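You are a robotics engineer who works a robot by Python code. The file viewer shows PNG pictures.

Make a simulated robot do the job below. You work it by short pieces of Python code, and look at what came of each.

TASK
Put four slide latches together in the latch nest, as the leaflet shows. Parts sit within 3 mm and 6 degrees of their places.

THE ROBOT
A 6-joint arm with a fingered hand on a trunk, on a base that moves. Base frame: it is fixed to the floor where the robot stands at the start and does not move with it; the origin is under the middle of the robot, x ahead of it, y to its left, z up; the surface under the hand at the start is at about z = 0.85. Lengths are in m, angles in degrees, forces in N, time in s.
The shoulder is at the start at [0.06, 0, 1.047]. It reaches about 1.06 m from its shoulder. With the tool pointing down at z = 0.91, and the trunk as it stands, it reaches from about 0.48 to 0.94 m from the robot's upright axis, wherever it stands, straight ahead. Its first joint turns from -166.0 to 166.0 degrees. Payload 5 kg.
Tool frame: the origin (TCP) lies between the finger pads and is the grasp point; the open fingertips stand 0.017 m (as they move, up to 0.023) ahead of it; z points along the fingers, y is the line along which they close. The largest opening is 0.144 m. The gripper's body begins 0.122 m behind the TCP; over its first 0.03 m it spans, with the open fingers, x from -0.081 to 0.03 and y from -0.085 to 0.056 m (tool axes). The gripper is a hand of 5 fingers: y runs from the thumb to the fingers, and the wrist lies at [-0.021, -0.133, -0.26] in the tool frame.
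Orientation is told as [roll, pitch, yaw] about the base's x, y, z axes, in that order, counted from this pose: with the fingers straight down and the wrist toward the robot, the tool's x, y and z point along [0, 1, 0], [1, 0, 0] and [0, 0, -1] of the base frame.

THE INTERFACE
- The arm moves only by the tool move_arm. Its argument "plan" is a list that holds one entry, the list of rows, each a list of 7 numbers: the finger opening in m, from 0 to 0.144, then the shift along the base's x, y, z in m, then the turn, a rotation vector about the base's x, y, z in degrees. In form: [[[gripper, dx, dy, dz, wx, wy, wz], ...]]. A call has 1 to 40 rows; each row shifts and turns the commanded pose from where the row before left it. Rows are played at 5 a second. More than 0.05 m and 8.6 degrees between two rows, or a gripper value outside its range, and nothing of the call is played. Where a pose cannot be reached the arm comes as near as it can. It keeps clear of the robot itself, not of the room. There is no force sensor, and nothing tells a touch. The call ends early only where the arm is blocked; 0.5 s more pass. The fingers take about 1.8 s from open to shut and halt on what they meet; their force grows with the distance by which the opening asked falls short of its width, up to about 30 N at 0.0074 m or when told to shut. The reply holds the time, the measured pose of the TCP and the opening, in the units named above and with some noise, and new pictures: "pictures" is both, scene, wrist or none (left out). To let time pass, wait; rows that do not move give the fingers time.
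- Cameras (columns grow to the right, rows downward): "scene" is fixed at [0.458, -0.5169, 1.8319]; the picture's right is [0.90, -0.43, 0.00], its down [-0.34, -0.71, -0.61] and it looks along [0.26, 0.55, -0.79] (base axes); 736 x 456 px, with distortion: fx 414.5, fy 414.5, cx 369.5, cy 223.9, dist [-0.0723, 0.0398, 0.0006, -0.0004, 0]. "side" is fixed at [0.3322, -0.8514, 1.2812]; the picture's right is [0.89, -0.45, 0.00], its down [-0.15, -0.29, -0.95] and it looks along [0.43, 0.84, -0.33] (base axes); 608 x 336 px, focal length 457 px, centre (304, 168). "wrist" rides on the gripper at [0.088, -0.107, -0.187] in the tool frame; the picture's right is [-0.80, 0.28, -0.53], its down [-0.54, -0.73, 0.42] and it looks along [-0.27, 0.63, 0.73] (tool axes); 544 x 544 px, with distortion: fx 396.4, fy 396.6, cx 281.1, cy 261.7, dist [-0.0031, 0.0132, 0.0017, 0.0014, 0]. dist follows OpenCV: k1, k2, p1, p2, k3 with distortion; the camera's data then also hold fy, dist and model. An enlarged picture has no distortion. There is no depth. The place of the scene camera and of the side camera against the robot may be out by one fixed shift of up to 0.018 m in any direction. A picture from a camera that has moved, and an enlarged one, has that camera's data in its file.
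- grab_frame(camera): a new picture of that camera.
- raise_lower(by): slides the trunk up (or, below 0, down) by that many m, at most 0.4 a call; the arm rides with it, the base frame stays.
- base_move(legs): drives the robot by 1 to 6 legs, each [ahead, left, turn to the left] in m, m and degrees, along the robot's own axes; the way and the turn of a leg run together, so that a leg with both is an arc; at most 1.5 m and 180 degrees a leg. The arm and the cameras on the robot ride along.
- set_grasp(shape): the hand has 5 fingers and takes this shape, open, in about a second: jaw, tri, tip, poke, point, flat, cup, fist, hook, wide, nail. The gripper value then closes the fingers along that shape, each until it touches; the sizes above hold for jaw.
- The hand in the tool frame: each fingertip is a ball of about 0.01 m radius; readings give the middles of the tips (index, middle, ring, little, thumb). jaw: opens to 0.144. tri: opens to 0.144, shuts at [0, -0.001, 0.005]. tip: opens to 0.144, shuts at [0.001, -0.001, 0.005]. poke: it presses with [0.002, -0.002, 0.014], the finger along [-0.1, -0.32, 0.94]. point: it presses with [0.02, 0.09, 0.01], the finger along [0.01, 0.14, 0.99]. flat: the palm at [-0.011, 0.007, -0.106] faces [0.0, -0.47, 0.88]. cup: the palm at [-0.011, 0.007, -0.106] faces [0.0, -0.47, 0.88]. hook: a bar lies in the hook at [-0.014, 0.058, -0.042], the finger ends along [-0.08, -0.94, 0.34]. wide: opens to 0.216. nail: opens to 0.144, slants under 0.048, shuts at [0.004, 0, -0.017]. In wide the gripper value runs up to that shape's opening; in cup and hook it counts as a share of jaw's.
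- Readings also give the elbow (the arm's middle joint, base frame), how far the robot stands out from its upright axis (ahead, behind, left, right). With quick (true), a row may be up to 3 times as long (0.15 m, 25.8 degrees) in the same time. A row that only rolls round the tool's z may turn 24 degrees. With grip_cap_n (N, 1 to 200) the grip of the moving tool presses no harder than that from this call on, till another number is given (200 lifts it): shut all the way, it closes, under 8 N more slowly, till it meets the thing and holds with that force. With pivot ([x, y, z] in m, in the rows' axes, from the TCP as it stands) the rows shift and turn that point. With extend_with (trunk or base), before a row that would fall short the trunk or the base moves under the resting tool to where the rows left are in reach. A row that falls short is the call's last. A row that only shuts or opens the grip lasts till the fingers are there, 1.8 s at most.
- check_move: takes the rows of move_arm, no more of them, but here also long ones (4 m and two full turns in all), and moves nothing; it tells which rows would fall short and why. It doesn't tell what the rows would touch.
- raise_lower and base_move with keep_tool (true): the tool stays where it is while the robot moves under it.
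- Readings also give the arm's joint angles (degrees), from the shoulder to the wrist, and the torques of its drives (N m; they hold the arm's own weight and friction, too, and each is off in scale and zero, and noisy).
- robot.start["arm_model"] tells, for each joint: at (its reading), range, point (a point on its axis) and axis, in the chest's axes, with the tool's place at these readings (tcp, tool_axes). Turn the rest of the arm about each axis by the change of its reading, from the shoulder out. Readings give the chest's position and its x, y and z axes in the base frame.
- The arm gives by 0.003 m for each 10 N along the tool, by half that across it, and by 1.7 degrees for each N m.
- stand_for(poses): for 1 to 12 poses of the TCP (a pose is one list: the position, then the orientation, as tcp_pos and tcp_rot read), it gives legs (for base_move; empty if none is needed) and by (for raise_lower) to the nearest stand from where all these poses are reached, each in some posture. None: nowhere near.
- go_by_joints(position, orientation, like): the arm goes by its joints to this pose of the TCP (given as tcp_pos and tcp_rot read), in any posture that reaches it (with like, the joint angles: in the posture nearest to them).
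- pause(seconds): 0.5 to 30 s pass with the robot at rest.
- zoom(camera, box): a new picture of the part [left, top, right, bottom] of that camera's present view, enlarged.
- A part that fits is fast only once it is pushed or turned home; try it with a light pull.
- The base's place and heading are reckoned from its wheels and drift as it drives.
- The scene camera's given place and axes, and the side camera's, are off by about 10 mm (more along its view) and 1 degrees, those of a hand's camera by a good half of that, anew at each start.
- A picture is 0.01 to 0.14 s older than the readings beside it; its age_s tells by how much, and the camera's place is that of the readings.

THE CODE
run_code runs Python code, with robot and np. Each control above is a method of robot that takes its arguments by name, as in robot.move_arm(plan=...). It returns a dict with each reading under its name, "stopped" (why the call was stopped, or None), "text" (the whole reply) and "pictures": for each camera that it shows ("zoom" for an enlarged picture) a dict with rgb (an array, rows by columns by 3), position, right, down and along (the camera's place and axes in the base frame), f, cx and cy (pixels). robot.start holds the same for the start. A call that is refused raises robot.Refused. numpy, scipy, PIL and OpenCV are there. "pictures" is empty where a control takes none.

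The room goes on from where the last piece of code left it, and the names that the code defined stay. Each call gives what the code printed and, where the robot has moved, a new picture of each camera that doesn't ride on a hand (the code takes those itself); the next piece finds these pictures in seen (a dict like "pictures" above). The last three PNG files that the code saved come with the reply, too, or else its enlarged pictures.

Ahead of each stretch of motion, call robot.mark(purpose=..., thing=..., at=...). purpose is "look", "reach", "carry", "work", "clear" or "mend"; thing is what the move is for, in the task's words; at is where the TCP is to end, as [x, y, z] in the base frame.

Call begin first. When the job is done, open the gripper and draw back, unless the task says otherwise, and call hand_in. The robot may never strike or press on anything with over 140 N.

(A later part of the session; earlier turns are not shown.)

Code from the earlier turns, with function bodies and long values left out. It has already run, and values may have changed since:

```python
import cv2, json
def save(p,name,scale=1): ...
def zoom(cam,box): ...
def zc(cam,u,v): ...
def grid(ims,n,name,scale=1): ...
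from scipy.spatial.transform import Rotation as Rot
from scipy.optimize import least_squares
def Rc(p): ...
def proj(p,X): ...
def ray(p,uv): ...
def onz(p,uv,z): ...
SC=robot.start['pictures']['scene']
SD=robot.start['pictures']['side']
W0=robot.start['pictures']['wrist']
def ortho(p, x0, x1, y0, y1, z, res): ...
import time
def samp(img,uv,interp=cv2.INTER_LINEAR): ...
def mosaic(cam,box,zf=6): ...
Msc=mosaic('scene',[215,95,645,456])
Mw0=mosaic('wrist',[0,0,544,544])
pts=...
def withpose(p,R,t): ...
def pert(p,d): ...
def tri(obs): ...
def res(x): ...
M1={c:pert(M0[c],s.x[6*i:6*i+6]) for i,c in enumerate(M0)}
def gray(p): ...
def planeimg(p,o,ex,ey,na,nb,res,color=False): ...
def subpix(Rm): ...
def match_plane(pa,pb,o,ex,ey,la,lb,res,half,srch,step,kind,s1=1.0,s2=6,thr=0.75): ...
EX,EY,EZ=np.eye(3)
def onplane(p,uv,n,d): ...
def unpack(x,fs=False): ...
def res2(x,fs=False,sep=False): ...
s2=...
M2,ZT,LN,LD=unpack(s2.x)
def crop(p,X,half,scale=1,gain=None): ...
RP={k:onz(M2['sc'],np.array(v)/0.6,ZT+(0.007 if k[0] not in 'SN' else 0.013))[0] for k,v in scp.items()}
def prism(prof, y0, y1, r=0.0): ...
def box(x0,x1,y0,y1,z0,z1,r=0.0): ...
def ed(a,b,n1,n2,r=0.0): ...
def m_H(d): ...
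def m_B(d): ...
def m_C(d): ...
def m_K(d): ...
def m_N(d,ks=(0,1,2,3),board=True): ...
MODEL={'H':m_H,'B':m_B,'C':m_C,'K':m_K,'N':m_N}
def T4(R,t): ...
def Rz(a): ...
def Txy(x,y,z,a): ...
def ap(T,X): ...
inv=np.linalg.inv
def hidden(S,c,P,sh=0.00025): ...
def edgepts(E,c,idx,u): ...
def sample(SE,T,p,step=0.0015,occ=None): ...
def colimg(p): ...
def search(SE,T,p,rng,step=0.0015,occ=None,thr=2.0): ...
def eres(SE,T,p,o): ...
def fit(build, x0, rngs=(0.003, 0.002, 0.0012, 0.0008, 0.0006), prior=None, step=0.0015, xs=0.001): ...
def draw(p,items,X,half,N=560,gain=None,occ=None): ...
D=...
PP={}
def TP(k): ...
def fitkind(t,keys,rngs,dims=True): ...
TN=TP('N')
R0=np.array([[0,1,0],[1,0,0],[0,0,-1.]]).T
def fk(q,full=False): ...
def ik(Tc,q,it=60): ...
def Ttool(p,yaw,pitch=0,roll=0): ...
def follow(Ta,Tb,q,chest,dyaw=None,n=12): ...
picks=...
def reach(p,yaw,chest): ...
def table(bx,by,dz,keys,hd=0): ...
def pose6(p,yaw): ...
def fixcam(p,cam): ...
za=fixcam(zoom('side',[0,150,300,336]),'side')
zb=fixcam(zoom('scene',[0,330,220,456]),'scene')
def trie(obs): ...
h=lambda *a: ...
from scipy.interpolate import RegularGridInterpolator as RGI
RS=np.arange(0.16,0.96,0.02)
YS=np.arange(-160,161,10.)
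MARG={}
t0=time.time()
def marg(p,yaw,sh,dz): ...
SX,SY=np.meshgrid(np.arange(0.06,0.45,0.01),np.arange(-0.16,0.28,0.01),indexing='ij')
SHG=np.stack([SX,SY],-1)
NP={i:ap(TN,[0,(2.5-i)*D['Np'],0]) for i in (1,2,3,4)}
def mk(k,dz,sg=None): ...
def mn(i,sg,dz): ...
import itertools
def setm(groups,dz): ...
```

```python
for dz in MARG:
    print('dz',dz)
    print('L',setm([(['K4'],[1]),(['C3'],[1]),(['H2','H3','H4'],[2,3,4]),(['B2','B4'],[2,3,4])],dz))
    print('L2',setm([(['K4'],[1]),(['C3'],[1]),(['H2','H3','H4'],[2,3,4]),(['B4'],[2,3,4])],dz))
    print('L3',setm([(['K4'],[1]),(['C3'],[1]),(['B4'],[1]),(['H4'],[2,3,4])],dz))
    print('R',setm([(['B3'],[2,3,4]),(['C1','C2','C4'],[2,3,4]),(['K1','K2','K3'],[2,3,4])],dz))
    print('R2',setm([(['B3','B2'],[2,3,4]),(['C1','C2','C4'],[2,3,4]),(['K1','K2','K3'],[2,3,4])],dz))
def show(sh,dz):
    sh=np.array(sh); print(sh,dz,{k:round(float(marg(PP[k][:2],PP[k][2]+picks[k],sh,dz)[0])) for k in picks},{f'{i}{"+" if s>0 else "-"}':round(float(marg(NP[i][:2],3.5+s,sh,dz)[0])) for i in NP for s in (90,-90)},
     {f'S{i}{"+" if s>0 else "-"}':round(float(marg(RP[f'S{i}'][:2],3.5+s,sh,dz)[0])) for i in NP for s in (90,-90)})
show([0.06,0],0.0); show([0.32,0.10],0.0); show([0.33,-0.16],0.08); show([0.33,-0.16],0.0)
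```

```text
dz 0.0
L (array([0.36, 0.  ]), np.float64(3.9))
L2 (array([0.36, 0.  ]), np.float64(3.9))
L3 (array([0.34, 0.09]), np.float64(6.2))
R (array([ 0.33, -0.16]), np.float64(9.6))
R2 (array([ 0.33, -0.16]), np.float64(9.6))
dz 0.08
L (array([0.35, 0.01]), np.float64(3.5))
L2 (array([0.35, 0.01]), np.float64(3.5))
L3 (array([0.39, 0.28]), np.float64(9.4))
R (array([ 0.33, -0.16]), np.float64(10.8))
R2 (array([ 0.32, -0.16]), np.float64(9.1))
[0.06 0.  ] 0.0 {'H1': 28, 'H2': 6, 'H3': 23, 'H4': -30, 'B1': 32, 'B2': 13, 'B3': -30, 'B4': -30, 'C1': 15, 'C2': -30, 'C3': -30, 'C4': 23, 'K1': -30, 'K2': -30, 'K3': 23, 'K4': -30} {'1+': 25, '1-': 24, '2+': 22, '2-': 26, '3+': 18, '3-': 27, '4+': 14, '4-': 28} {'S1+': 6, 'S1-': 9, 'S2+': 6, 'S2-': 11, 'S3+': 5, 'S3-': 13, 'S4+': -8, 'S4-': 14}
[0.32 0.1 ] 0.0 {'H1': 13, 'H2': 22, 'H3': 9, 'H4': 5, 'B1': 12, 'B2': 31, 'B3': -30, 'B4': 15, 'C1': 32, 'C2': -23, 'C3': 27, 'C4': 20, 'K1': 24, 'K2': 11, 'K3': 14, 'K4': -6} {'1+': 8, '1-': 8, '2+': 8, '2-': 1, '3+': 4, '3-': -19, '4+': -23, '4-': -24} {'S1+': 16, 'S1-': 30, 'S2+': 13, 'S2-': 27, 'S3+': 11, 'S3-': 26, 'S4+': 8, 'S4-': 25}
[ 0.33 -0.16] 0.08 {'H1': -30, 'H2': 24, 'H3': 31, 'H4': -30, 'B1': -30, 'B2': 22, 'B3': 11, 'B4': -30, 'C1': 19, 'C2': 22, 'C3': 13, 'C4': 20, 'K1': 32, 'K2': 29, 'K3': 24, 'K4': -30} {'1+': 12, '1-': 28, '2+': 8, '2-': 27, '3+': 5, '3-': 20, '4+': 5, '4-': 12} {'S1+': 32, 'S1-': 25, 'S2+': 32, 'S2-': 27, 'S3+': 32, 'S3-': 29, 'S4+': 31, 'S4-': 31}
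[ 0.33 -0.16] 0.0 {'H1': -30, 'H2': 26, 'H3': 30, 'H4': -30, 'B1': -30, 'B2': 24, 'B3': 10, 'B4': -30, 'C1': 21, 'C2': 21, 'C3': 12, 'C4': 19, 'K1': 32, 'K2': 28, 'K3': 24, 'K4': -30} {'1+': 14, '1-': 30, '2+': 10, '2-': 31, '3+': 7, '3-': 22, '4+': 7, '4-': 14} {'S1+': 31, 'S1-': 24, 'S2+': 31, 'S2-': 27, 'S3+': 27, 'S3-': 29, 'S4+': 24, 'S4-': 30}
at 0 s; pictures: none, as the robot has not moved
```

```python
def Tread(r):
    a=r['tcp_rot']; return T4(Rot.from_euler('xyz',a,degrees=True).as_matrix()@R0,r['tcp_pos'])
def Tcam(p): return T4(Rc(p),p['position'])
TC_given=inv(Tread(robot.start))@Tcam(W0); print(TC_given)
def circ(im,q,X,r,col=(0,255,0)):
    v=X-q['position']; d=np.linalg.norm(v); v/=d; a=np.cross(v,EZ); a/=np.linalg.norm(a); b=np.cross(v,a); t=np.linspace(0,2*np.pi,48,endpoint=False)
    P=X-v*r*r/d+r*np.sqrt(1-(r/d)**2)*(np.outer(np.cos(t),a)+np.outer(np.sin(t),b))
    for u in proj(q,P): cv2.circle(im,(int((u[0]-.5)*16),int((u[1]-.5)*16)),20,col,-1,cv2.LINE_AA,4)
tips=ap(Tread(robot.start),robot.start['fingertips']); ims=[]
for c,i in (('w',1),('w',4),('sd',1),('sd',4),('sc',4),('sc',2)):
    q=crop(M2[c],tips[i],0.045 if i!=4 else 0.03,600,0.6); im=q['rgb'].copy()
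    for X in tips: circ(im,q,X,0.01)
    ims.append(im)
grid(ims,3,'a.png')
```

```text
[[-0.796  -0.5425 -0.2684  0.0857]
 [ 0.2836 -0.7261  0.6263 -0.1067]
 [-0.5347  0.4224  0.7319 -0.1879]
 [ 0.      0.      0.      1.    ]]
at 0 s; pictures: a.png
```

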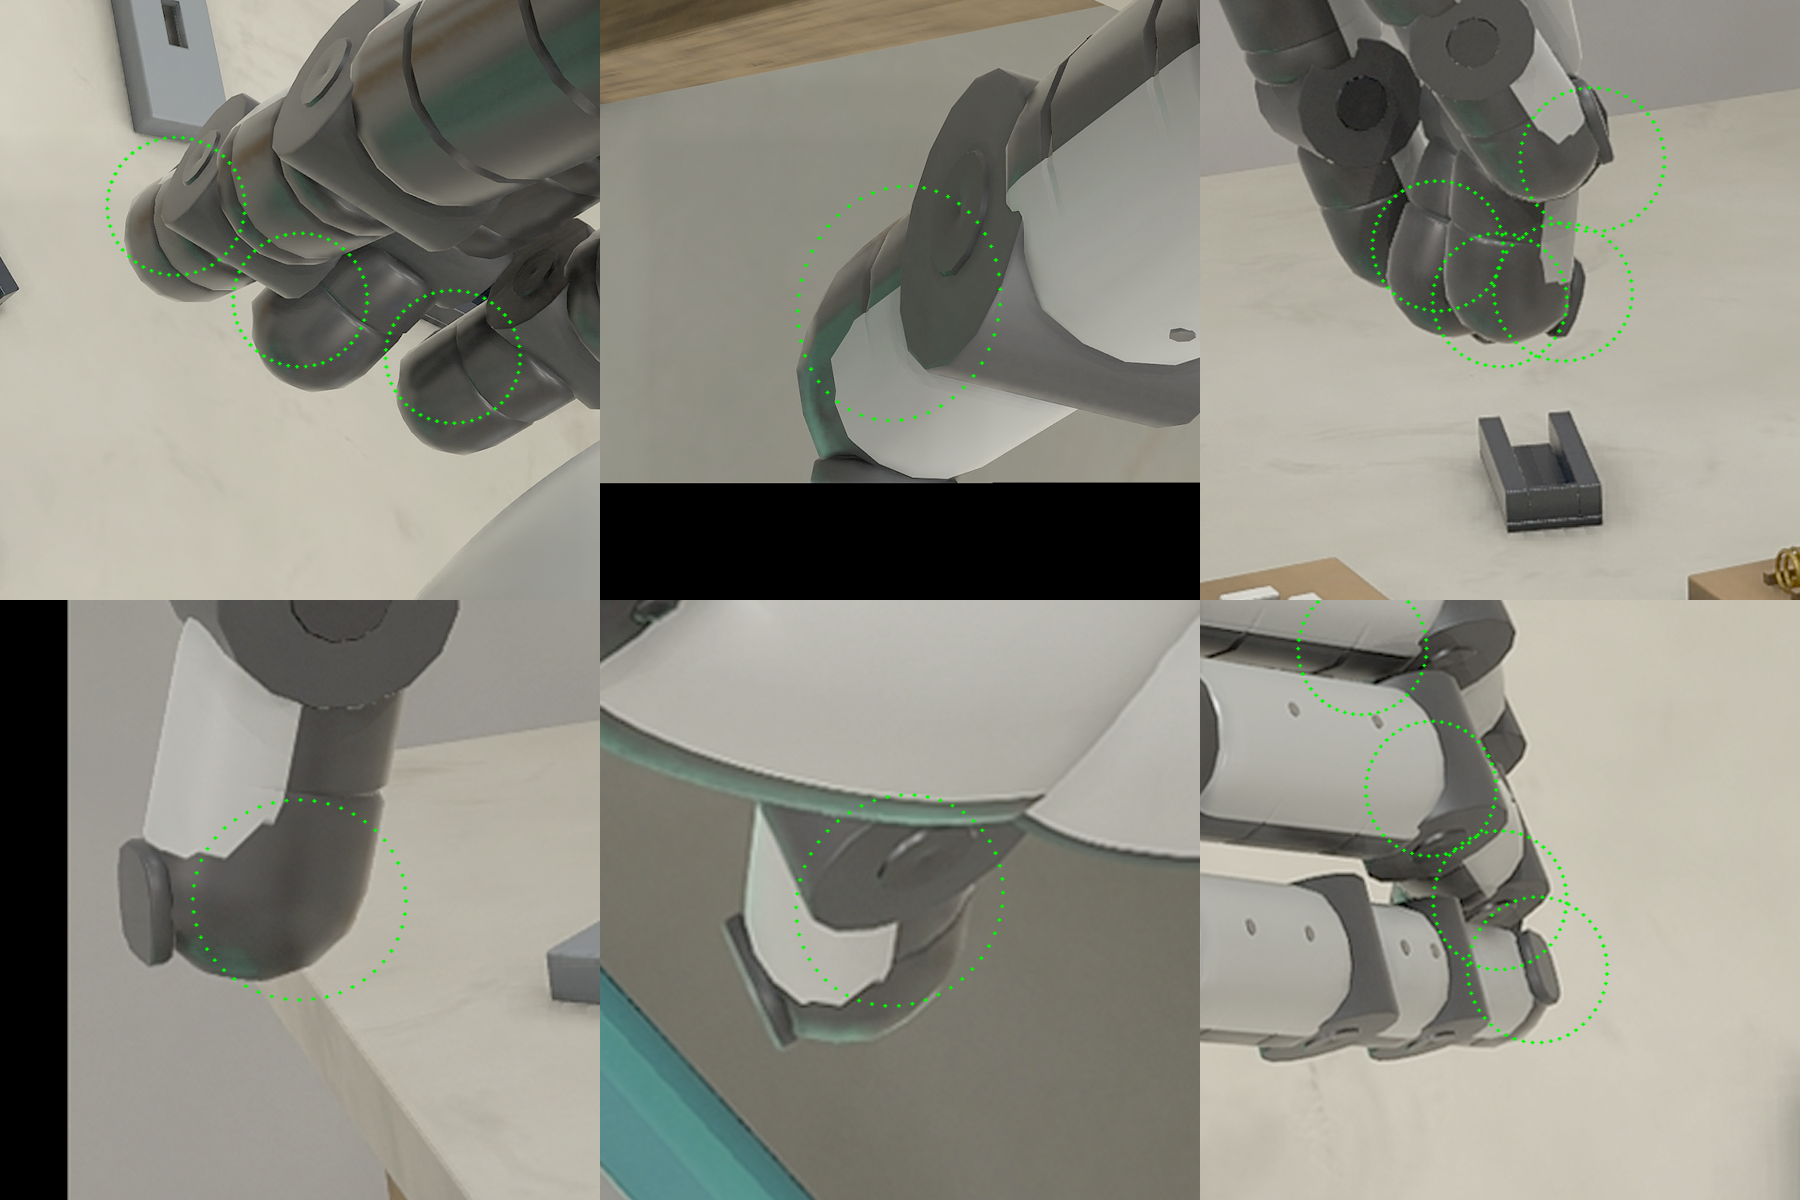

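```python
# fingertip sightings from the start pictures (for the calibration)
TIPOBS=[]
def addtip(c,ci,half,i,uv):
    q=crop(M2[c],tips[ci],half,600); TIPOBS.append(dict(cam={k:v for k,v in q.items() if k!='rgb'},uv=np.array(uv,float),X=tips[i],b=0))
for a in [('w',1,.045,0,(187,238)),('w',1,.045,1,(314,328)),('w',1,.045,2,(458,394)),('sd',4,.03,4,(262,285)),('sc',4,.03,4,(255,340)),('sd',1,.045,2,(307,280)),('sd',1,.045,3,(343,143))]: addtip(*a)
lib2=r'''
ST=dict(cmd=Ttool([0.48,-0.2,1.08],0),g=0.144,r=robot.start,b=0)
def ypr(T):
    a=Rot.from_matrix(T[:3,:3]@R0.T).as_euler('xyz',degrees=True); return a
def rep(r):
    print('t',r['time_s'],'stopped',r['stopped'],'tcp',r['tcp_pos'],r['tcp_rot'],'open',r['opening'],'cmd',ST['cmd'][:3,3],ypr(ST['cmd']).round(2))
    print('  tips',r['fingertips'][0],r['fingertips'][4],'q',r['joint angles'],'chest',r['chest position'])
def rows_for(Ts,gs):
    rows=[]; T=ST['cmd']
    for U,g in zip(Ts,gs):
        rows.append([float(np.clip(g,0,0.144))]+[float(v) for v in U[:3,3]-T[:3,3]]+[float(v) for v in Rot.from_matrix(U[:3,:3]@T[:3,:3].T).as_rotvec(degrees=True)]); T=U
    return rows
def play(Ts,gs,quiet=False,**kw):
    assert len(Ts)<=40,len(Ts)
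    r=robot.move_arm(plan=[rows_for(Ts,gs)],**kw); ST.update(cmd=Ts[-1].copy(),g=gs[-1],r=r)
    if r['stopped']: print('STOPPED',r['stopped'],r['text'])
    if not quiet: rep(r)
    return r
def line(T1,n,T0=None,ease=False):
    T0=ST['cmd'] if T0 is None else T0; rv=Rot.from_matrix(T1[:3,:3]@T0[:3,:3].T).as_rotvec()
    s=np.arange(1,n+1)/n
    if ease: s=0.5*s+0.5*(3*s*s-2*s**3)
    return [T4(Rot.from_rotvec(rv*a).as_matrix()@T0[:3,:3],T0[:3,3]*(1-a)+T1[:3,3]*a) for a in s]
def curve(T1,via=(),up=0.0,down=0.0,v=0.045,w=8.0,T0=None,turn=(0.08,0.95),v0=0.012,v1=0.012):
    # a flowing path: straight up by `up`, through the points `via`, straight down by `down`; corners rounded
    T0=ST['cmd'] if T0 is None else T0
    P=[T0[:3,3]]+([T0[:3,3]+[0,0,up]] if up else [])+[np.array(p,float) for p in via]+([T1[:3,3]+[0,0,down]] if down else [])+[T1[:3,3]]
    P=np.array(P)
    for _ in range(4):
        Q=[P[0]]
        for i in range(1,len(P)-1):
            for o in (P[i-1],P[i+1]):
                l=np.linalg.norm(o-P[i])+1e-9; Q.append(P[i]+(o-P[i])*min(0.3 if _ else 0.45,0.07/l))
        P=np.array(Q+[P[-1]])
    L=np.r_[0,np.cumsum(np.linalg.norm(np.diff(P,axis=0),axis=1))]; S=np.linspace(0,L[-1],600); X=np.c_[[np.interp(S,L,P[:,i]) for i in range(3)]].T
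    a0=ypr(T0); a1=ypr(T1); s0=max(turn[0]*L[-1],0.35*up); s1=min(turn[1]*L[-1],L[-1]-0.35*down)
    f=np.clip((S-s0)/(s1-s0),0,1); f=0.7*f+0.3*(3*f*f-2*f**3); A=a0+np.outer(f,a1-a0)
    vm=np.minimum(v,np.minimum(np.sqrt(v0**2+2*0.014*S),np.sqrt(v1**2+2*0.011*(L[-1]-S))))[1:]
    dt=np.maximum(np.diff(S)/vm,np.linalg.norm(np.diff(A,axis=0),axis=1)/w); t=np.r_[0,np.cumsum(dt)]; n=max(1,int(np.ceil(t[-1])))
    out=[]
    for tt in np.arange(1,n+1)/n*t[-1]:
        p=[np.interp(tt,t,X[:,i]) for i in range(3)]; a=[np.interp(tt,t,A[:,i]) for i in range(3)]; out.append(Ttool(p,a[2],a[1],a[0]))
    return out
def ramp(g1,n,a=0.0,b=0.8):
    f=np.clip((np.arange(1,n+1)/n-a)/(b-a),0,1); return list(ST['g']+(g1-ST['g'])*f)
def mark(purpose,thing,T): robot.mark(purpose=purpose,thing=thing,at=[round(float(v),4) for v in T[:3,3]])
def check(Ts,gs):
    r=robot.check_move(plan=[rows_for(Ts,gs)]); ok='every row is in reach' in r['text']
    if not ok: print(r['text'])
    return ok
'''
open('lib2.py','w').write(lib2); exec(lib2)
T1=Ttool([PP['H1'][0]+0.003,PP['H1'][1]+0.002,0.93],PP['H1'][2]-90)
mark('reach','housing',T1)
r=robot.set_grasp(shape='tip'); print(r['text'])
Ts=curve(T1,down=0.05); gs=ramp(0.045,len(Ts)); print(len(Ts))
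if check(Ts,gs): r=play(Ts,gs,pictures='wrist'); print(r['text']); save(r['pictures']['wrist'],'a.png',1.5)
```

```text
time_s: 0.9
tcp_pos: [0.48, -0.2005, 1.0797]
tcp_rot: [-0.1, 0.0, -0.1]
opening: 0.14
shape: tip
fingertips: [[0.0008, 0.0753, 0.006], [-0.013, -0.0042, -0.0603], [-0.0369, -0.0107, -0.0765], [-0.0527, -0.0134, -0.08], [0.0003, -0.0825, 0.0027]]
joint angles: [37.8, -13.7, 0.0, 117.5, 13.8, 57.4, -67.0]
joint torques: [0.26, -12.91, -1.1, -16.58, 1.68, -0.62, -0.12]
elbow: [0.0247, 0.0296, 1.3986]
trunk travel left (down, up): [-0.456, 0.134]
robot x, y, heading: [-0.0026, -0.0005, 0.1]
stands out: [0.569, 0.319, 0.319, 0.319]
chest position: [0.001, 0.0002, 1.0469]
chest axes: [[1.0, 0.0, -0.0003], [0.0, 1.0, 0.0], [0.0003, 0.0, 1.0]]
9
t 3.9 stopped None tcp [0.7086, -0.2048, 0.9297] [0.2, -0.1, -33.7] open 0.0453 cmd [ 0.7092 -0.2031  0.93  ] [  0.     0.   -33.56]
  tips [0.0004, 0.0322, 0.0051] [-0.0001, -0.0336, 0.0036] q [15.8, 22.0, 0.0, 97.8, -32.3, 30.6, 28.9] chest [0.0012, -0.0002, 1.0469]
time_s: 3.9
tcp_pos: [0.7086, -0.2048, 0.9297]
tcp_rot: [0.2, -0.1, -33.7]
opening: 0.0453
shape: tip
fingertips: [[0.0004, 0.0322, 0.0051], [-0.0124, -0.0059, -0.0659], [-0.0353, -0.0099, -0.0789], [-0.0518, -0.0107, -0.0876], [-0.0001, -0.0336, 0.0036]]
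joint angles: [15.8, 22.0, 0.0, 97.8, -32.3, 30.6, 28.9]
joint torques: [0.83, -27.33, -1.08, -15.8, -0.4, -1.68, -0.11]
elbow: [0.221, -0.0455, 1.3583]
joints allow a turn about the tool's z of: [110.0, 0.0]
trunk travel left (down, up): [-0.456, 0.134]
robot x, y, heading: [-0.0026, -0.0005, 0.1]
stands out: [0.774, 0.319, 0.319, 0.319]
chest position: [0.0012, -0.0002, 1.0469]
chest axes: [[1.0, 0.0, -0.0011], [0.0, 1.0, 0.0001], [0.0011, -0.0001, 1.0]]
at 4 s; pictures: scene, side, a.png
```

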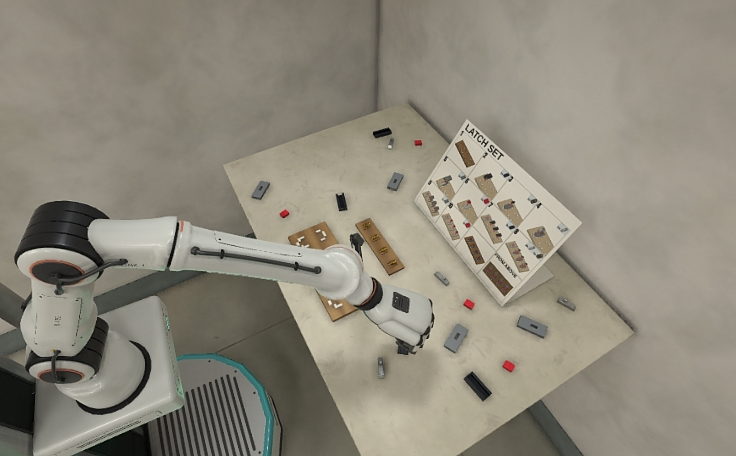

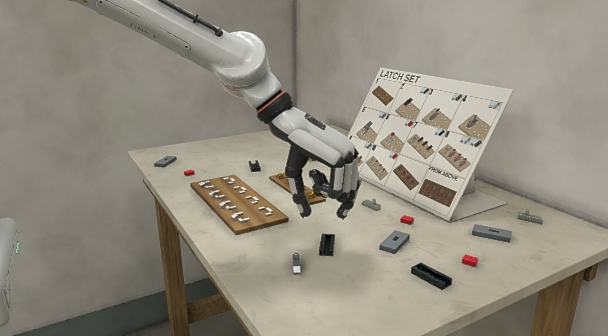

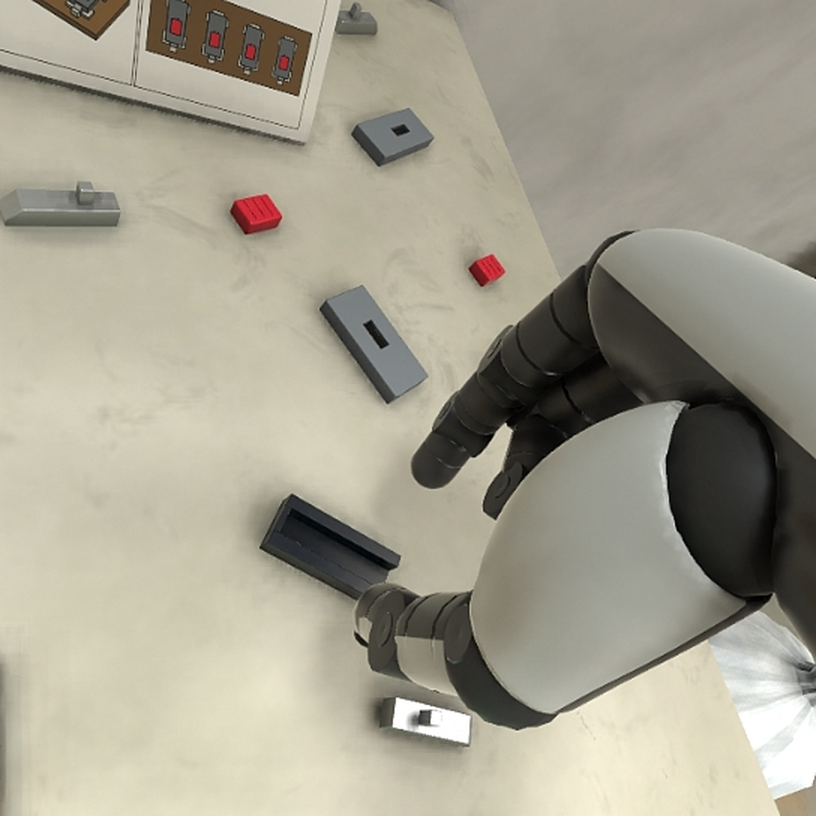

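```python
lib3=r'''
SE={t:MODEL[t](D) for t in 'HBCKN'}
OBJ={k:TP(k) for k in PP}      # things at rest, in the map
def handocc(Tt,tips_,extra=()):
    # rough capsules of the hand, in the tool frame; Tt: tool in the map
    i,t=np.array(tips_[0]),np.array(tips_[4]); m=np.array(tips_[1])
    caps=[(i,i*[1,0,1]+[0.003,0.6*i[1]+0.026,-0.045],0.0125),(i*[1,0,1]+[0.003,0.6*i[1]+0.026,-0.045],np.array([0.012,0.035,-0.105]),0.016),
          (t,t*[1,0,1]+[0.004,0.85*t[1]-0.014,-0.035],0.014),(t*[1,0,1]+[0.004,0.85*t[1]-0.014,-0.035],np.array([0.01,-0.05,-0.12]),0.017),(np.array([0.005,-0.052,-0.12]),np.array([-0.01,-0.06,-0.16]),0.029),
          (m,np.array([-0.013,0.03,-0.04]),0.016),(np.array([-0.013,0.03,-0.04]),np.array([-0.06,0.03,-0.055]),0.02),(np.array([-0.03,0.02,-0.09]),np.array([-0.025,-0.1,-0.22]),0.052)]
    caps=[(ap(Tt,a),ap(Tt,b),r) for a,b,r in caps]
    def occ(p,X):
        c=p['position']; d=X-c; L=np.linalg.norm(d,axis=1); d=d/L[:,None]; out=np.zeros(len(X),bool)
        for a,b,r in caps:
            for s in np.linspace(0,1,7):
                v=a+(b-a)*s-c; tt=d@v; out|=(v@v-tt*tt<r*r)&(tt<L+0.3*r)&(tt>0)
        for S,T in extra: Ti=inv(T); out|=hidden(S,ap(Ti,c),ap(Ti,X),-0.0003)
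        return out
    return occ
def setcam(p,T):
    return withpose(p,T[:3,:3],T[:3,3])
def dT(d,c=np.zeros(3)):
    R=cv2.Rodrigues(np.array(d[3:6],float))[0]; return T4(R,c-R@c+d[:3])
def inview(p,X,m=0):
    uv=proj(p,X)[0]; h,w=p['rgb'].shape[:2]
    return (X-p['position'])@p['along']>0.05 and -m<uv[0]<w+m and -m<uv[1]<h+m
def localise(p,T0,occ,skip=(),rngs=(0.003,0.0015,0.0008,0.0005),tex=True,verbose=True):
    colimg(p); gray(p); p0=setcam(p,T0)
    keys=[k for k in OBJ if k not in skip and k[0] in SE and (inview(p0,OBJ[k][:3,3],0.3*p['f'] if k=='N' else 0))]
    def oc(k):
        ex=[(SE[j[0]][0],OBJ[j]) for j in OBJ if j!=k and j not in skip and j[0] in SE and (np.linalg.norm(OBJ[j][:3,3]-OBJ[k][:3,3])<0.06 or 'N' in (j,k) and np.linalg.norm(OBJ[j][:3,3]-OBJ[k][:3,3])<0.13)]
        def f(q,X):
            o=occ(q,X)
            for S,T in ex: Ti=inv(T); o|=hidden(S,ap(Ti,q['position']),ap(Ti,X),0.0001)
            return o
        return f
    ocs={k:oc(k) for k in keys}; c=T0[:3,3]+0.25*T0[:3,2]; x=np.zeros(6); ms=np.zeros((0,11))
    for it,rg in enumerate(rngs):
        q=setcam(p,dT(x,c)@T0); O={k:search(SE[k[0]],OBJ[k],q,rg*max(1,np.linalg.norm(OBJ[k][:3,3]-q['position'])/0.35),0.0015,ocs[k]) for k in keys}
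        O={k:o for k,o in O.items() if o is not None and len(o['idx'])>5}
        if tex and it in (0,len(rngs)-1):
            g=onz(q,[np.array(q['rgb'].shape[1::-1])/2],ZT)[0]
            ms=match_plane(M2['sc'],q,np.array([g[0]-0.2,g[1]-0.2,ZT]),EX,EY,0.4,0.4,0.0006,22,9 if it==0 else 3,20,'table',1.3,7,0.75)
            if len(ms): ms=ms[~occ(q,ms[:,4:7])]
        def f(x):
            q=setcam(p,dT(x,c)@T0); r=[eres(SE[k[0]],OBJ[k],q,o) for k,o in O.items()]
            if len(ms): r.append((onz(q,ms[:,2:4],ZT)-ms[:,4:7])[:,:2].ravel()/0.00018)
            return np.concatenate(r+[x[:3]/0.003,x[3:]/0.008])
        s=least_squares(f,x,loss='cauchy',f_scale=max(1,rg/0.0006),x_scale=0.001,max_nfev=15); x=s.x
    r=f(x); sd=np.sqrt(np.diag(inv(s.jac.T@s.jac)))
    if verbose: print('loc',list(O),'tex',len(ms),'mad %.2f inl %.2f'%(1.48*np.median(np.abs(r)),(np.abs(r)<1.5).mean()),'d mm',(x[:3]*1000).round(2),'deg',np.degrees(x[3:]).round(2),'sd',(sd[:3]*1000).round(2),np.degrees(sd[3:]).round(3))
    return dT(x,c)@T0
def boxfor(cam,X,half):
    p={'scene':SCd,'side':SDd}[cam]; uv=proj(p,X)[0]; n=half*p['f']/((X-p['position'])@p['along']); return [uv[0]-n,uv[1]-n,uv[0]+n,uv[1]+n]
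def shot(cam,X,half=0.04):
    return fixcam(mosaic(cam,boxfor(cam,np.array(X),half)),cam)
SCd=withpose(SC,Rc(M2['sc']),M2['sc']['position']); SDd=withpose(SD,Rc(M2['sd']),M2['sd']['position'])
'''
open('lib3.py','w').write(lib3); exec(lib3)
r=ST['r']; t0=time.time()
Mw=mosaic('wrist',[0,0,480,544],3); print(time.time()-t0)
print(inv(Tread(r))@Tcam(Mw))
Tg=Tcam(M2['w'])@inv(Tcam(Mw0))
T0=Tcam(Mw)@inv(Tcam(Mw0))@Tcam(M2['w'])
T0=Tcam(Mw)@(inv(Tcam(Mw0))@Tcam(M2['w']))
occ=handocc(T0@inv(TC_given),r['fingertips'])
Tw=localise(Mw,T0,occ,rngs=(0.005,0.003,0.0015,0.0008,0.0005)); print(time.time()-t0)
Mw=setcam(Mw,Tw)
HE=[dict(Tt=Tread(robot.start),Tg=Tcam(Mw0),Tm=Tcam(M2['w']),b=0),dict(Tt=Tread(r),Tg=Tcam(robot.grab_frame(camera='wrist')['pictures']['wrist']),Tm=Tw,b=0)]
im=Mw['rgb'].copy()
for k in OBJ:
    if inview(Mw,OBJ[k][:3,3]):
        idx,u=sample(SE[k[0]],OBJ[k],Mw,0.002,occ)
        if len(idx):
            for a in proj(Mw,ap(OBJ[k],edgepts(SE[k[0]][1],ap(inv(OBJ[k]),Mw['position']),idx,u)[1])): cv2.circle(im,(int(a[0]),int(a[1])),1,(0,255,0),-1)
save(im,'a.png')
tips=ap(Tread(r),r['fingertips']); Sd=shot('side',Tread(r)[:3,3],0.06); ims=[]
for p,i in ((Mw,0),(Mw,4),(Sd,0),(Sd,4)):
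    q=crop(p,tips[i],0.03,600,0.6); im=q['rgb'].copy()
    for X in tips[[0,4]]: circ(im,q,X,0.01)
    ims.append(im)
grid(ims,2,'b.png')
```

```text
7.438261270523071
[[-0.7951 -0.544  -0.268   0.0874]
 [ 0.2839 -0.7244  0.6282 -0.1074]
 [-0.5359  0.4234  0.7305 -0.1873]
 [ 0.      0.      0.      1.    ]]
loc ['H1', 'B1', 'B2', 'B3', 'C1', 'C2', 'K1', 'K2'] tex 109 mad 0.64 inl 0.96 d mm [-5.32 -4.34  3.67] deg [-0.    0.04 -0.07] sd [0.02 0.03 0.04] [0.011 0.009 0.005]
9.379089593887329
at 4 s; pictures: a.png, b.png
```

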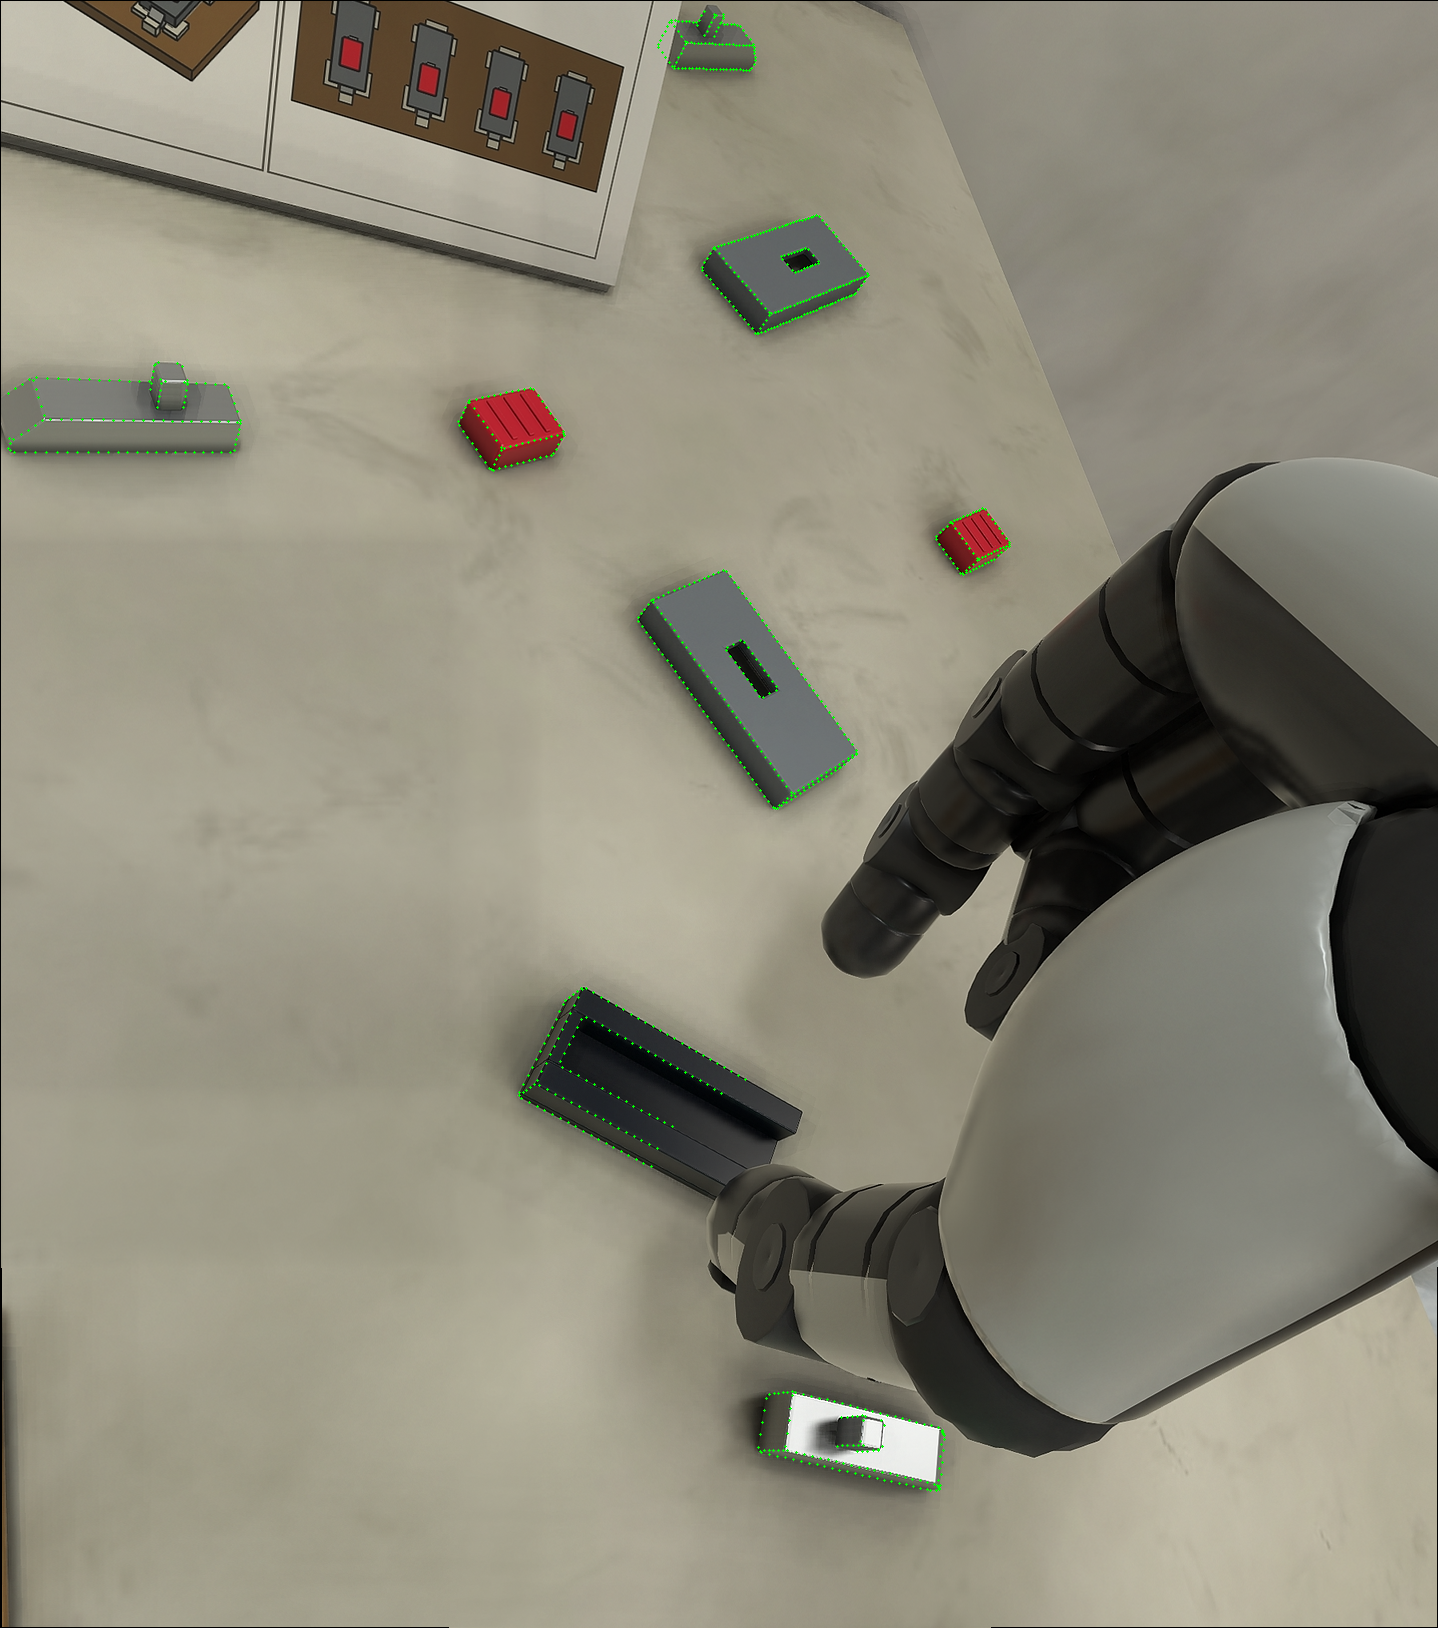

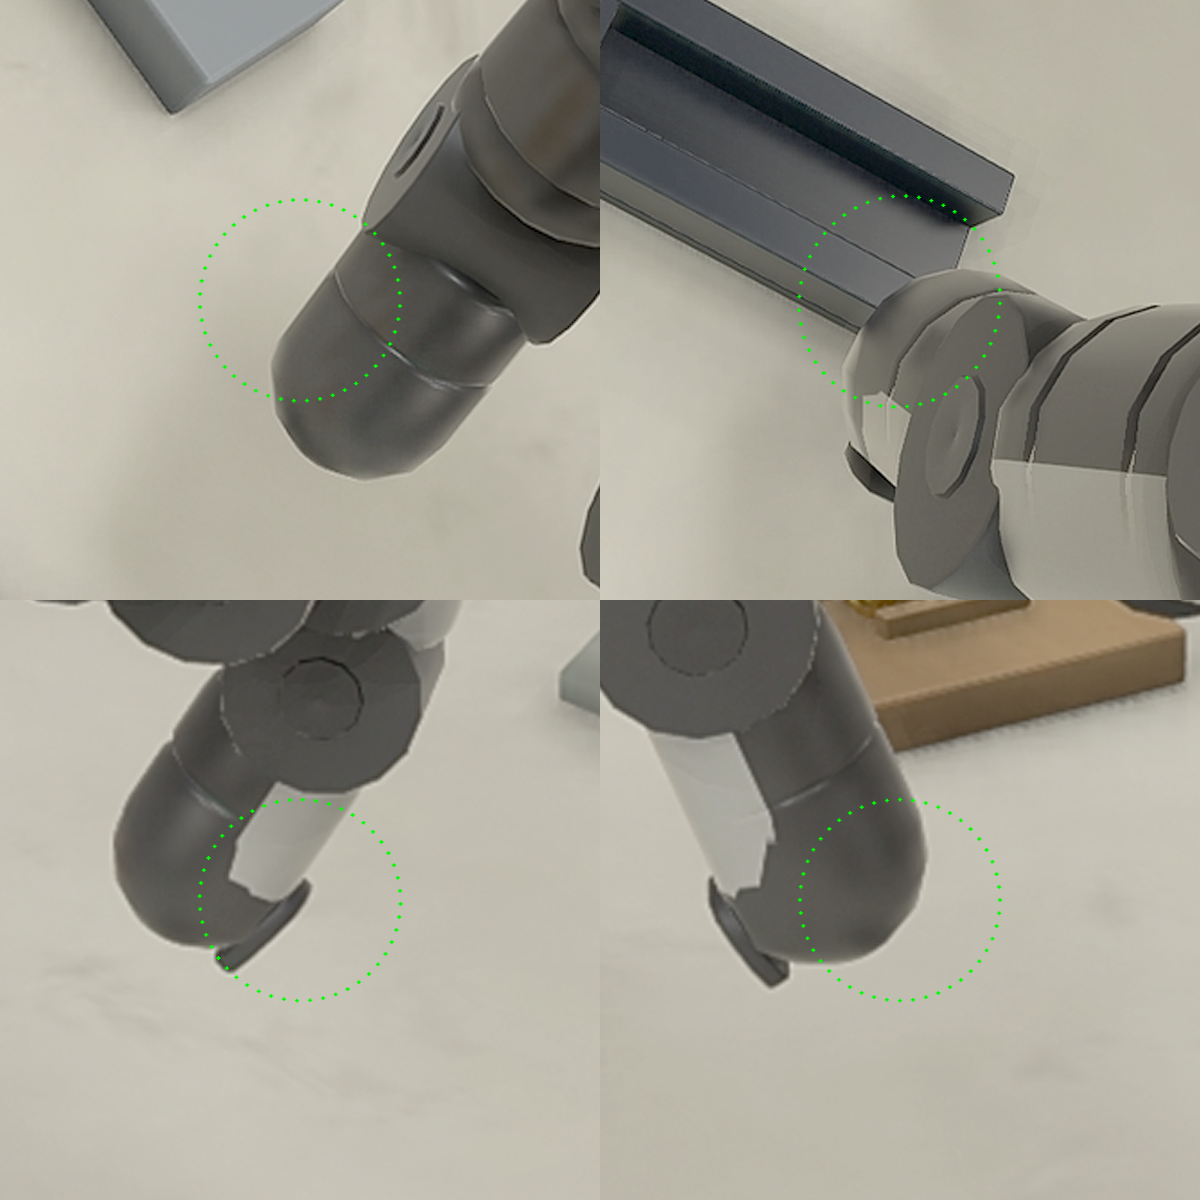

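```python
def addtip2(p,X,half,uv):
    q=crop(p,X,half,600); TIPOBS.append(dict(cam={k:v for k,v in q.items() if k!='rgb'},uv=np.array(uv,float),X=X,b=0))
addtip2(Mw,tips[0],.03,(365,386)); addtip2(Mw,tips[4],.03,(346,371)); addtip2(Sd,tips[0],.03,(207,253)); addtip2(Sd,tips[4],.03,(227,263))
print(ST['r']['pictures']['wrist']['position'],HE[1]['Tg'][:3,3])
C0=np.array([0.7,0,ZT])
def calib(verbose=True):
    global CAL
    nb=max(h['b'] for h in HE)+1
    def unp(x): return 1+x[0],dT(x[1:7]),[dT(x[7+6*b:13+6*b],C0) for b in range(nb)]
    def f(x,sep=False):
        s,dC,Bs=unp(x); r=[];r2=[]
        for h in HE:
            Tm=h['Tm'].copy(); Tm[:3,3]=C0+s*(Tm[:3,3]-C0); A=Bs[h['b']]@Tm; G=h['Tg']@dC
            pt=np.array([0,0,0.22])
            r.append(np.r_[(ap(A,pt)-ap(G,pt))/0.0003,Rot.from_matrix(A[:3,:3]@G[:3,:3].T).as_rotvec()/0.001])
        for o in TIPOBS:
            Xm=C0+(ap(inv(Bs[o['b']]),o['X'])-C0)/s; p=o['cam']; r2.append((proj(p,Xm)[0]-o['uv'])*((Xm-p['position'])@p['along'])/p['f']/0.0009)
        if sep: return np.array(r),np.array(r2)
        return np.concatenate(r+r2+[x[1:4]/0.005,x[4:7]/0.008]+[x[10+6*b:12+6*b]/0.0007 for b in range(nb)]+[x[7+6*b:13+6*b]/0.1 for b in range(nb)])
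    s=least_squares(f,np.zeros(7+6*nb),loss='soft_l1',x_scale=0.001); sc,dC,Bs=unp(s.x); CAL=dict(s=sc,dC=dC,B=Bs,x=s.x)
    if verbose:
        sd=np.sqrt(np.diag(inv(s.jac.T@s.jac))); print('scale',sc,sd[0],'\ndC',s.x[1:7],sd[1:7],'\nB',s.x[7:].reshape(-1,6),sd[7:13]); a,b=f(s.x,True); print(np.c_[a[:,:3]*0.3,np.degrees(a[:,3:]*0.001)].round(2)[-12:]); print('tips mm',(b*0.9).round(1).tolist())
calib()
```

```text
[ 0.6671 -0.0729  1.1171] [ 0.6671 -0.0729  1.1171]
scale 1.0222089214205057 0.0017359134816926855 
dC [-0.0011 -0.0042 -0.0012 -0.0013  0.0048  0.0025] [0.0007 0.0007 0.0007 0.0016 0.0013 0.002 ] 
B [[ 0.0099  0.0063 -0.0083 -0.0001  0.0004  0.0035]] [0.0008 0.0008 0.0006 0.0007 0.0007 0.0023]
[[-0.09  0.13 -0.15  0.02 -0.01  0.03]
 [ 0.01 -0.15  0.16 -0.01  0.02 -0.04]]
tips mm [[-0.4, -0.0], [-0.8, 0.4], [0.5, -0.9], [-0.6, -0.8], [0.3, -2.8], [1.0, -0.2], [-0.4, 0.7], [0.8, -0.2], [2.2, 1.8], [0.6, 1.4], [-0.6, 0.3]]
at 4 s; pictures: none, as the robot has not moved
```

```python
def rescale(s,B):
    global ZT,C0,SCd,SDd,SE,TN,Mw,Sd
    def mp(T):
        T=T.copy(); T[:3,3]=C0+s*(T[:3,3]-C0); return B@T
    for c in M2: M2[c]=setcam(M2[c],mp(Tcam(M2[c])))
    for k in OBJ: OBJ[k]=mp(OBJ[k])
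    for k in D: D[k]*=s
    for k in RP: RP[k]=mp(T4(np.eye(3),RP[k]))[:3,3]
    for h in HE: h['Tm']=mp(h['Tm'])
    for o in TIPOBS: o['cam']=setcam(o['cam'],mp(Tcam(o['cam'])))
    ZT=mp(T4(np.eye(3),C0))[2,3]; C0=np.array([0.7,0,ZT]); SE={t:MODEL[t](D) for t in 'HBCKN'}
    SCd=setcam(SC,Tcam(M2['sc'])); SDd=setcam(SD,Tcam(M2['sd'])); TN=OBJ['N']
    return mp
x=CAL['x']; mp=rescale(CAL['s'],dT(np.r_[x[7:10],0,0,x[12]],C0))
Mw=setcam(Mw,mp(Tcam(Mw))); Sd=setcam(Sd,mp(Tcam(Sd)))
LEAF=np.array([mp(T4(np.eye(3),onplane(M1['sc'] if False else pert(Msc,s2.x[:6]),[np.array(pts[n]['sc'])/0.6],LN,LD)[0]))[:3,3] for n in ('L1','L2','L3','L4')])
print(ZT,{k:round(float(v*1000),2) for k,v in D.items()},LEAF)
def hd(T): return np.degrees(np.arctan2(T[1,0],T[0,0]))
for k in OBJ: PP[k]=np.r_[OBJ[k][:2,3],hd(OBJ[k])]; print(k,PP[k])
PAIRS=[(h['Tt'],h['Tg']) for h in HE]
def TCg():
    A=[inv(a)@b for a,b in PAIRS]; t=np.mean([a[:3,3] for a in A]+[[0.088,-0.107,-0.187]]*2,0)
    return T4(Rot.from_matrix([a[:3,:3] for a in A]).mean().as_matrix(),t)
calib(); print(TCg())
Tt=Tcam(Mw)@inv(TCg()@CAL['dC']); print('tool in map',Tt[:3,3],ypr(Tt))
# fingertips triangulated
for i,j in ((7,9),(8,10)):
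    X=tri([(TIPOBS[i]['cam'],TIPOBS[i]['uv']),(TIPOBS[j]['cam'],TIPOBS[j]['uv'])]); print(X,ap(inv(Tt),X),ap(inv(OBJ['H1']),X))
```

```text
0.8514319463541833 {'HL': 63.97, 'HW': 25.86, 'HH': 11.94, 'Hc': 13.04, 'Hfl': 2.76, 'Hrw': 3.04, 'BL': 47.97, 'BW': 11.73, 'BH': 12.21, 'Bcl': 6.53, 'Bch': 4.25, 'Bpx': 8.53, 'Bpw': 5.9, 'Bph': 22.49, 'CL': 70.01, 'CW': 31.92, 'CH': 10.88, 'Cs0': -12.5, 'Cs1': 5.95, 'Csw': 7.69, 'KL': 23.62, 'KW': 17.73, 'KH': 10.6, 'Np': 70.05, 'Na0': 18.74, 'Na1': 32.3, 'Nw': 13.47, 'Nw2': 20.04, 'Nh': 5.1, 'Nl': 32.74, 'Nl2': 39.7, 'Nf0': 7.54, 'Nf1': 20.01, 'Nrw': 9.99, 'Ns0': -49.16, 'Ns1': -41.43, 'Nsw': 5.99, 'Nsh': 9.04, 'Nx0': -59.76, 'Nx1': 59.68, 'Ny': 149.91, 'Nt': 11.86} [[ 1.1084  0.1989  1.1173]
 [ 1.1399 -0.2197  1.1172]
 [ 0.9908 -0.2298  0.8581]
 [ 0.9589  0.188   0.8575]]
H1 [ 0.7169 -0.2034 56.6396]
H2 [  0.819   -0.3734 101.5078]
H3 [   0.7534    0.2787 -103.4432]
H4 [ 1.0157  0.5227 -2.455 ]
B1 [ 0.6352 -0.2396 66.4062]
B2 [  0.8932  -0.0896 -75.4821]
B3 [  1.1522  -0.2997 118.6868]
B4 [ 1.0179  0.457  51.5283]
C1 [   0.837    -0.2519 -150.5264]
C2 [  1.0281  -0.3099 126.5226]
C3 [ 0.9464  0.2862 42.9644]
C4 [   0.5387    0.4354 -130.9668]
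K1 [  0.9175  -0.1877 -61.3549]
K2 [  0.9129  -0.3666 -61.5961]
K3 [ 0.5772  0.3083 17.8527]
K4 [  1.1078   0.4204 -21.5679]
N [0.6278 0.0716 3.6981]
scale 0.9999938338100077 0.0016865935441057927 
dC [-0.0011 -0.0042 -0.0012 -0.0013  0.0049  0.0026] [0.0007 0.0007 0.0007 0.0016 0.0013 0.002 ] 
B [[ 0.     -0.      0.     -0.0001  0.0004 -0.0001]] [0.0008 0.0008 0.0006 0.0007 0.0007 0.0023]
[[-0.09  0.13 -0.15  0.02 -0.01  0.03]
 [ 0.01 -0.16  0.16 -0.01  0.02 -0.04]]
tips mm [[-0.4, -0.0], [-0.8, 0.4], [0.5, -0.9], [-0.6, -0.8], [0.3, -2.8], [1.1, -0.2], [-0.4, 0.7], [0.8, -0.2], [2.3, 1.8], [0.6, 1.4], [-0.6, 0.3]]
[[-0.7956 -0.5432 -0.2682  0.0873]
 [ 0.2838 -0.7253  0.6272 -0.107 ]
 [-0.5353  0.4229  0.7312 -0.1873]
 [ 0.      0.      0.      1.    ]]
tool in map [ 0.7085 -0.2048  0.9302] [  0.1715  -0.1591 -33.688 ]
[ 0.7355 -0.2209  0.9254] [0.0015 0.0313 0.0049] [-0.0044 -0.0251  0.074 ]
[ 0.6825 -0.1843  0.9253] [ 0.0026 -0.033   0.0048] [-0.003   0.0392  0.0738]
at 4 s; pictures: none, as the robot has not moved
```

```python
def toolmap(p): return Tcam(p)@inv(TCg()@CAL['dC'])
def tocmd(Tdes,Tmeas):
    # command that should bring the tool from Tmeas (map) to Tdes (map)
    c=ST['cmd']; return T4(Tdes[:3,:3]@Tmeas[:3,:3].T@c[:3,:3],c[:3,3]+Tdes[:3,3]-Tmeas[:3,3])
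def grasp_pose(To,sg,loc,z,mid=(0.001,-0.0008)):
    yaw=hd(To)+sg; yaw=(yaw+180)%360-180; T=Ttool([0,0,0],yaw); p=ap(To,[loc[0],loc[1],0])-T[:3,:3]@[mid[0],mid[1],0]; p[2]=z; T[:3,3]=p; return T
G=grasp_pose(OBJ['H1'],-90,(0.0005,0),ZT+0.0175)
Tc=tocmd(G,Tt); Tc[:3,:3]=G[:3,:3]
mark('reach','housing',Tc)
Ts=curve(Tc,down=0.035,v1=0.006); r=play(Ts,ramp(0.040,len(Ts)))
Sd=shot('side',G[:3,3]-[0,0,0.005],0.045); save(crop(Sd,G[:3,3]-[0,0,0.005],0.045,1000,0.7),'a.png')
def look(zf=3,box=(0,0,480,544),skip=(),rngs=(0.003,0.0015,0.0008,0.0005),extra=(),add=True):
    r=ST['r']; p=mosaic('wrist',box,zf); Tg=Tcam(p); PAIRS.append((Tread(r),Tg))
    B=inv(CAL['B'][min(ST['b'],len(CAL['B'])-1)]); T0=B@Tg@CAL['dC']; T0[:3,3]=C0+(T0[:3,3]-C0)/CAL['s']
    if 'corr' in ST: T0=ST['corr']@T0
    Tt0=T0@inv(TCg()@CAL['dC']); occ=handocc(Tt0,r['fingertips'],[(S,Tt0@T) for S,T in extra])
    Tm=localise(p,T0,occ,skip,rngs)
    if add: HE.append(dict(Tt=Tread(r),Tg=Tg,Tm=Tm,b=ST['b']))
    p=setcam(p,Tm); Tt=toolmap(p); print('tool in map',Tt[:3,3],ypr(Tt).round(2),'minus cmd',((Tt[:3,3]-ST['cmd'][:3,3])*1000).round(2))
    return p,Tt
Mw,Tt=look(); save(crop(Mw,G[:3,3],0.05,900,0.7),'b.png'); print(G[:3,3],ypr(G))
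```

```text
t 5.1 stopped None tcp [0.7204, -0.204, 0.8773] [0.3, -1.0, -33.2] open 0.0391 cmd [ 0.718  -0.2025  0.8688] [  0.     0.   -33.36]
  tips [0.0013, 0.024, 0.0037] [0.0005, -0.0311, 0.0044] q [15.6, 27.1, 0.0, 98.7, -37.6, 23.5, 38.4] chest [-0.0011, 0.0009, 1.0471]
loc ['H1', 'B1', 'B2', 'C1', 'C2', 'K1', 'K2'] tex 67 mad 0.71 inl 0.94 d mm [-0.14  0.58 -0.21] deg [ 0.07 -0.05  0.08] sd [0.03 0.03 0.03] [0.013 0.011 0.008]
tool in map [ 0.7193 -0.2039  0.878 ] [  0.37  -0.95 -33.13] minus cmd [ 1.27 -1.37  9.21]
[ 0.7173 -0.2042  0.8689] [  0.       0.     -33.3604]
at 5 s; pictures: scene, side, a.png, b.png
```

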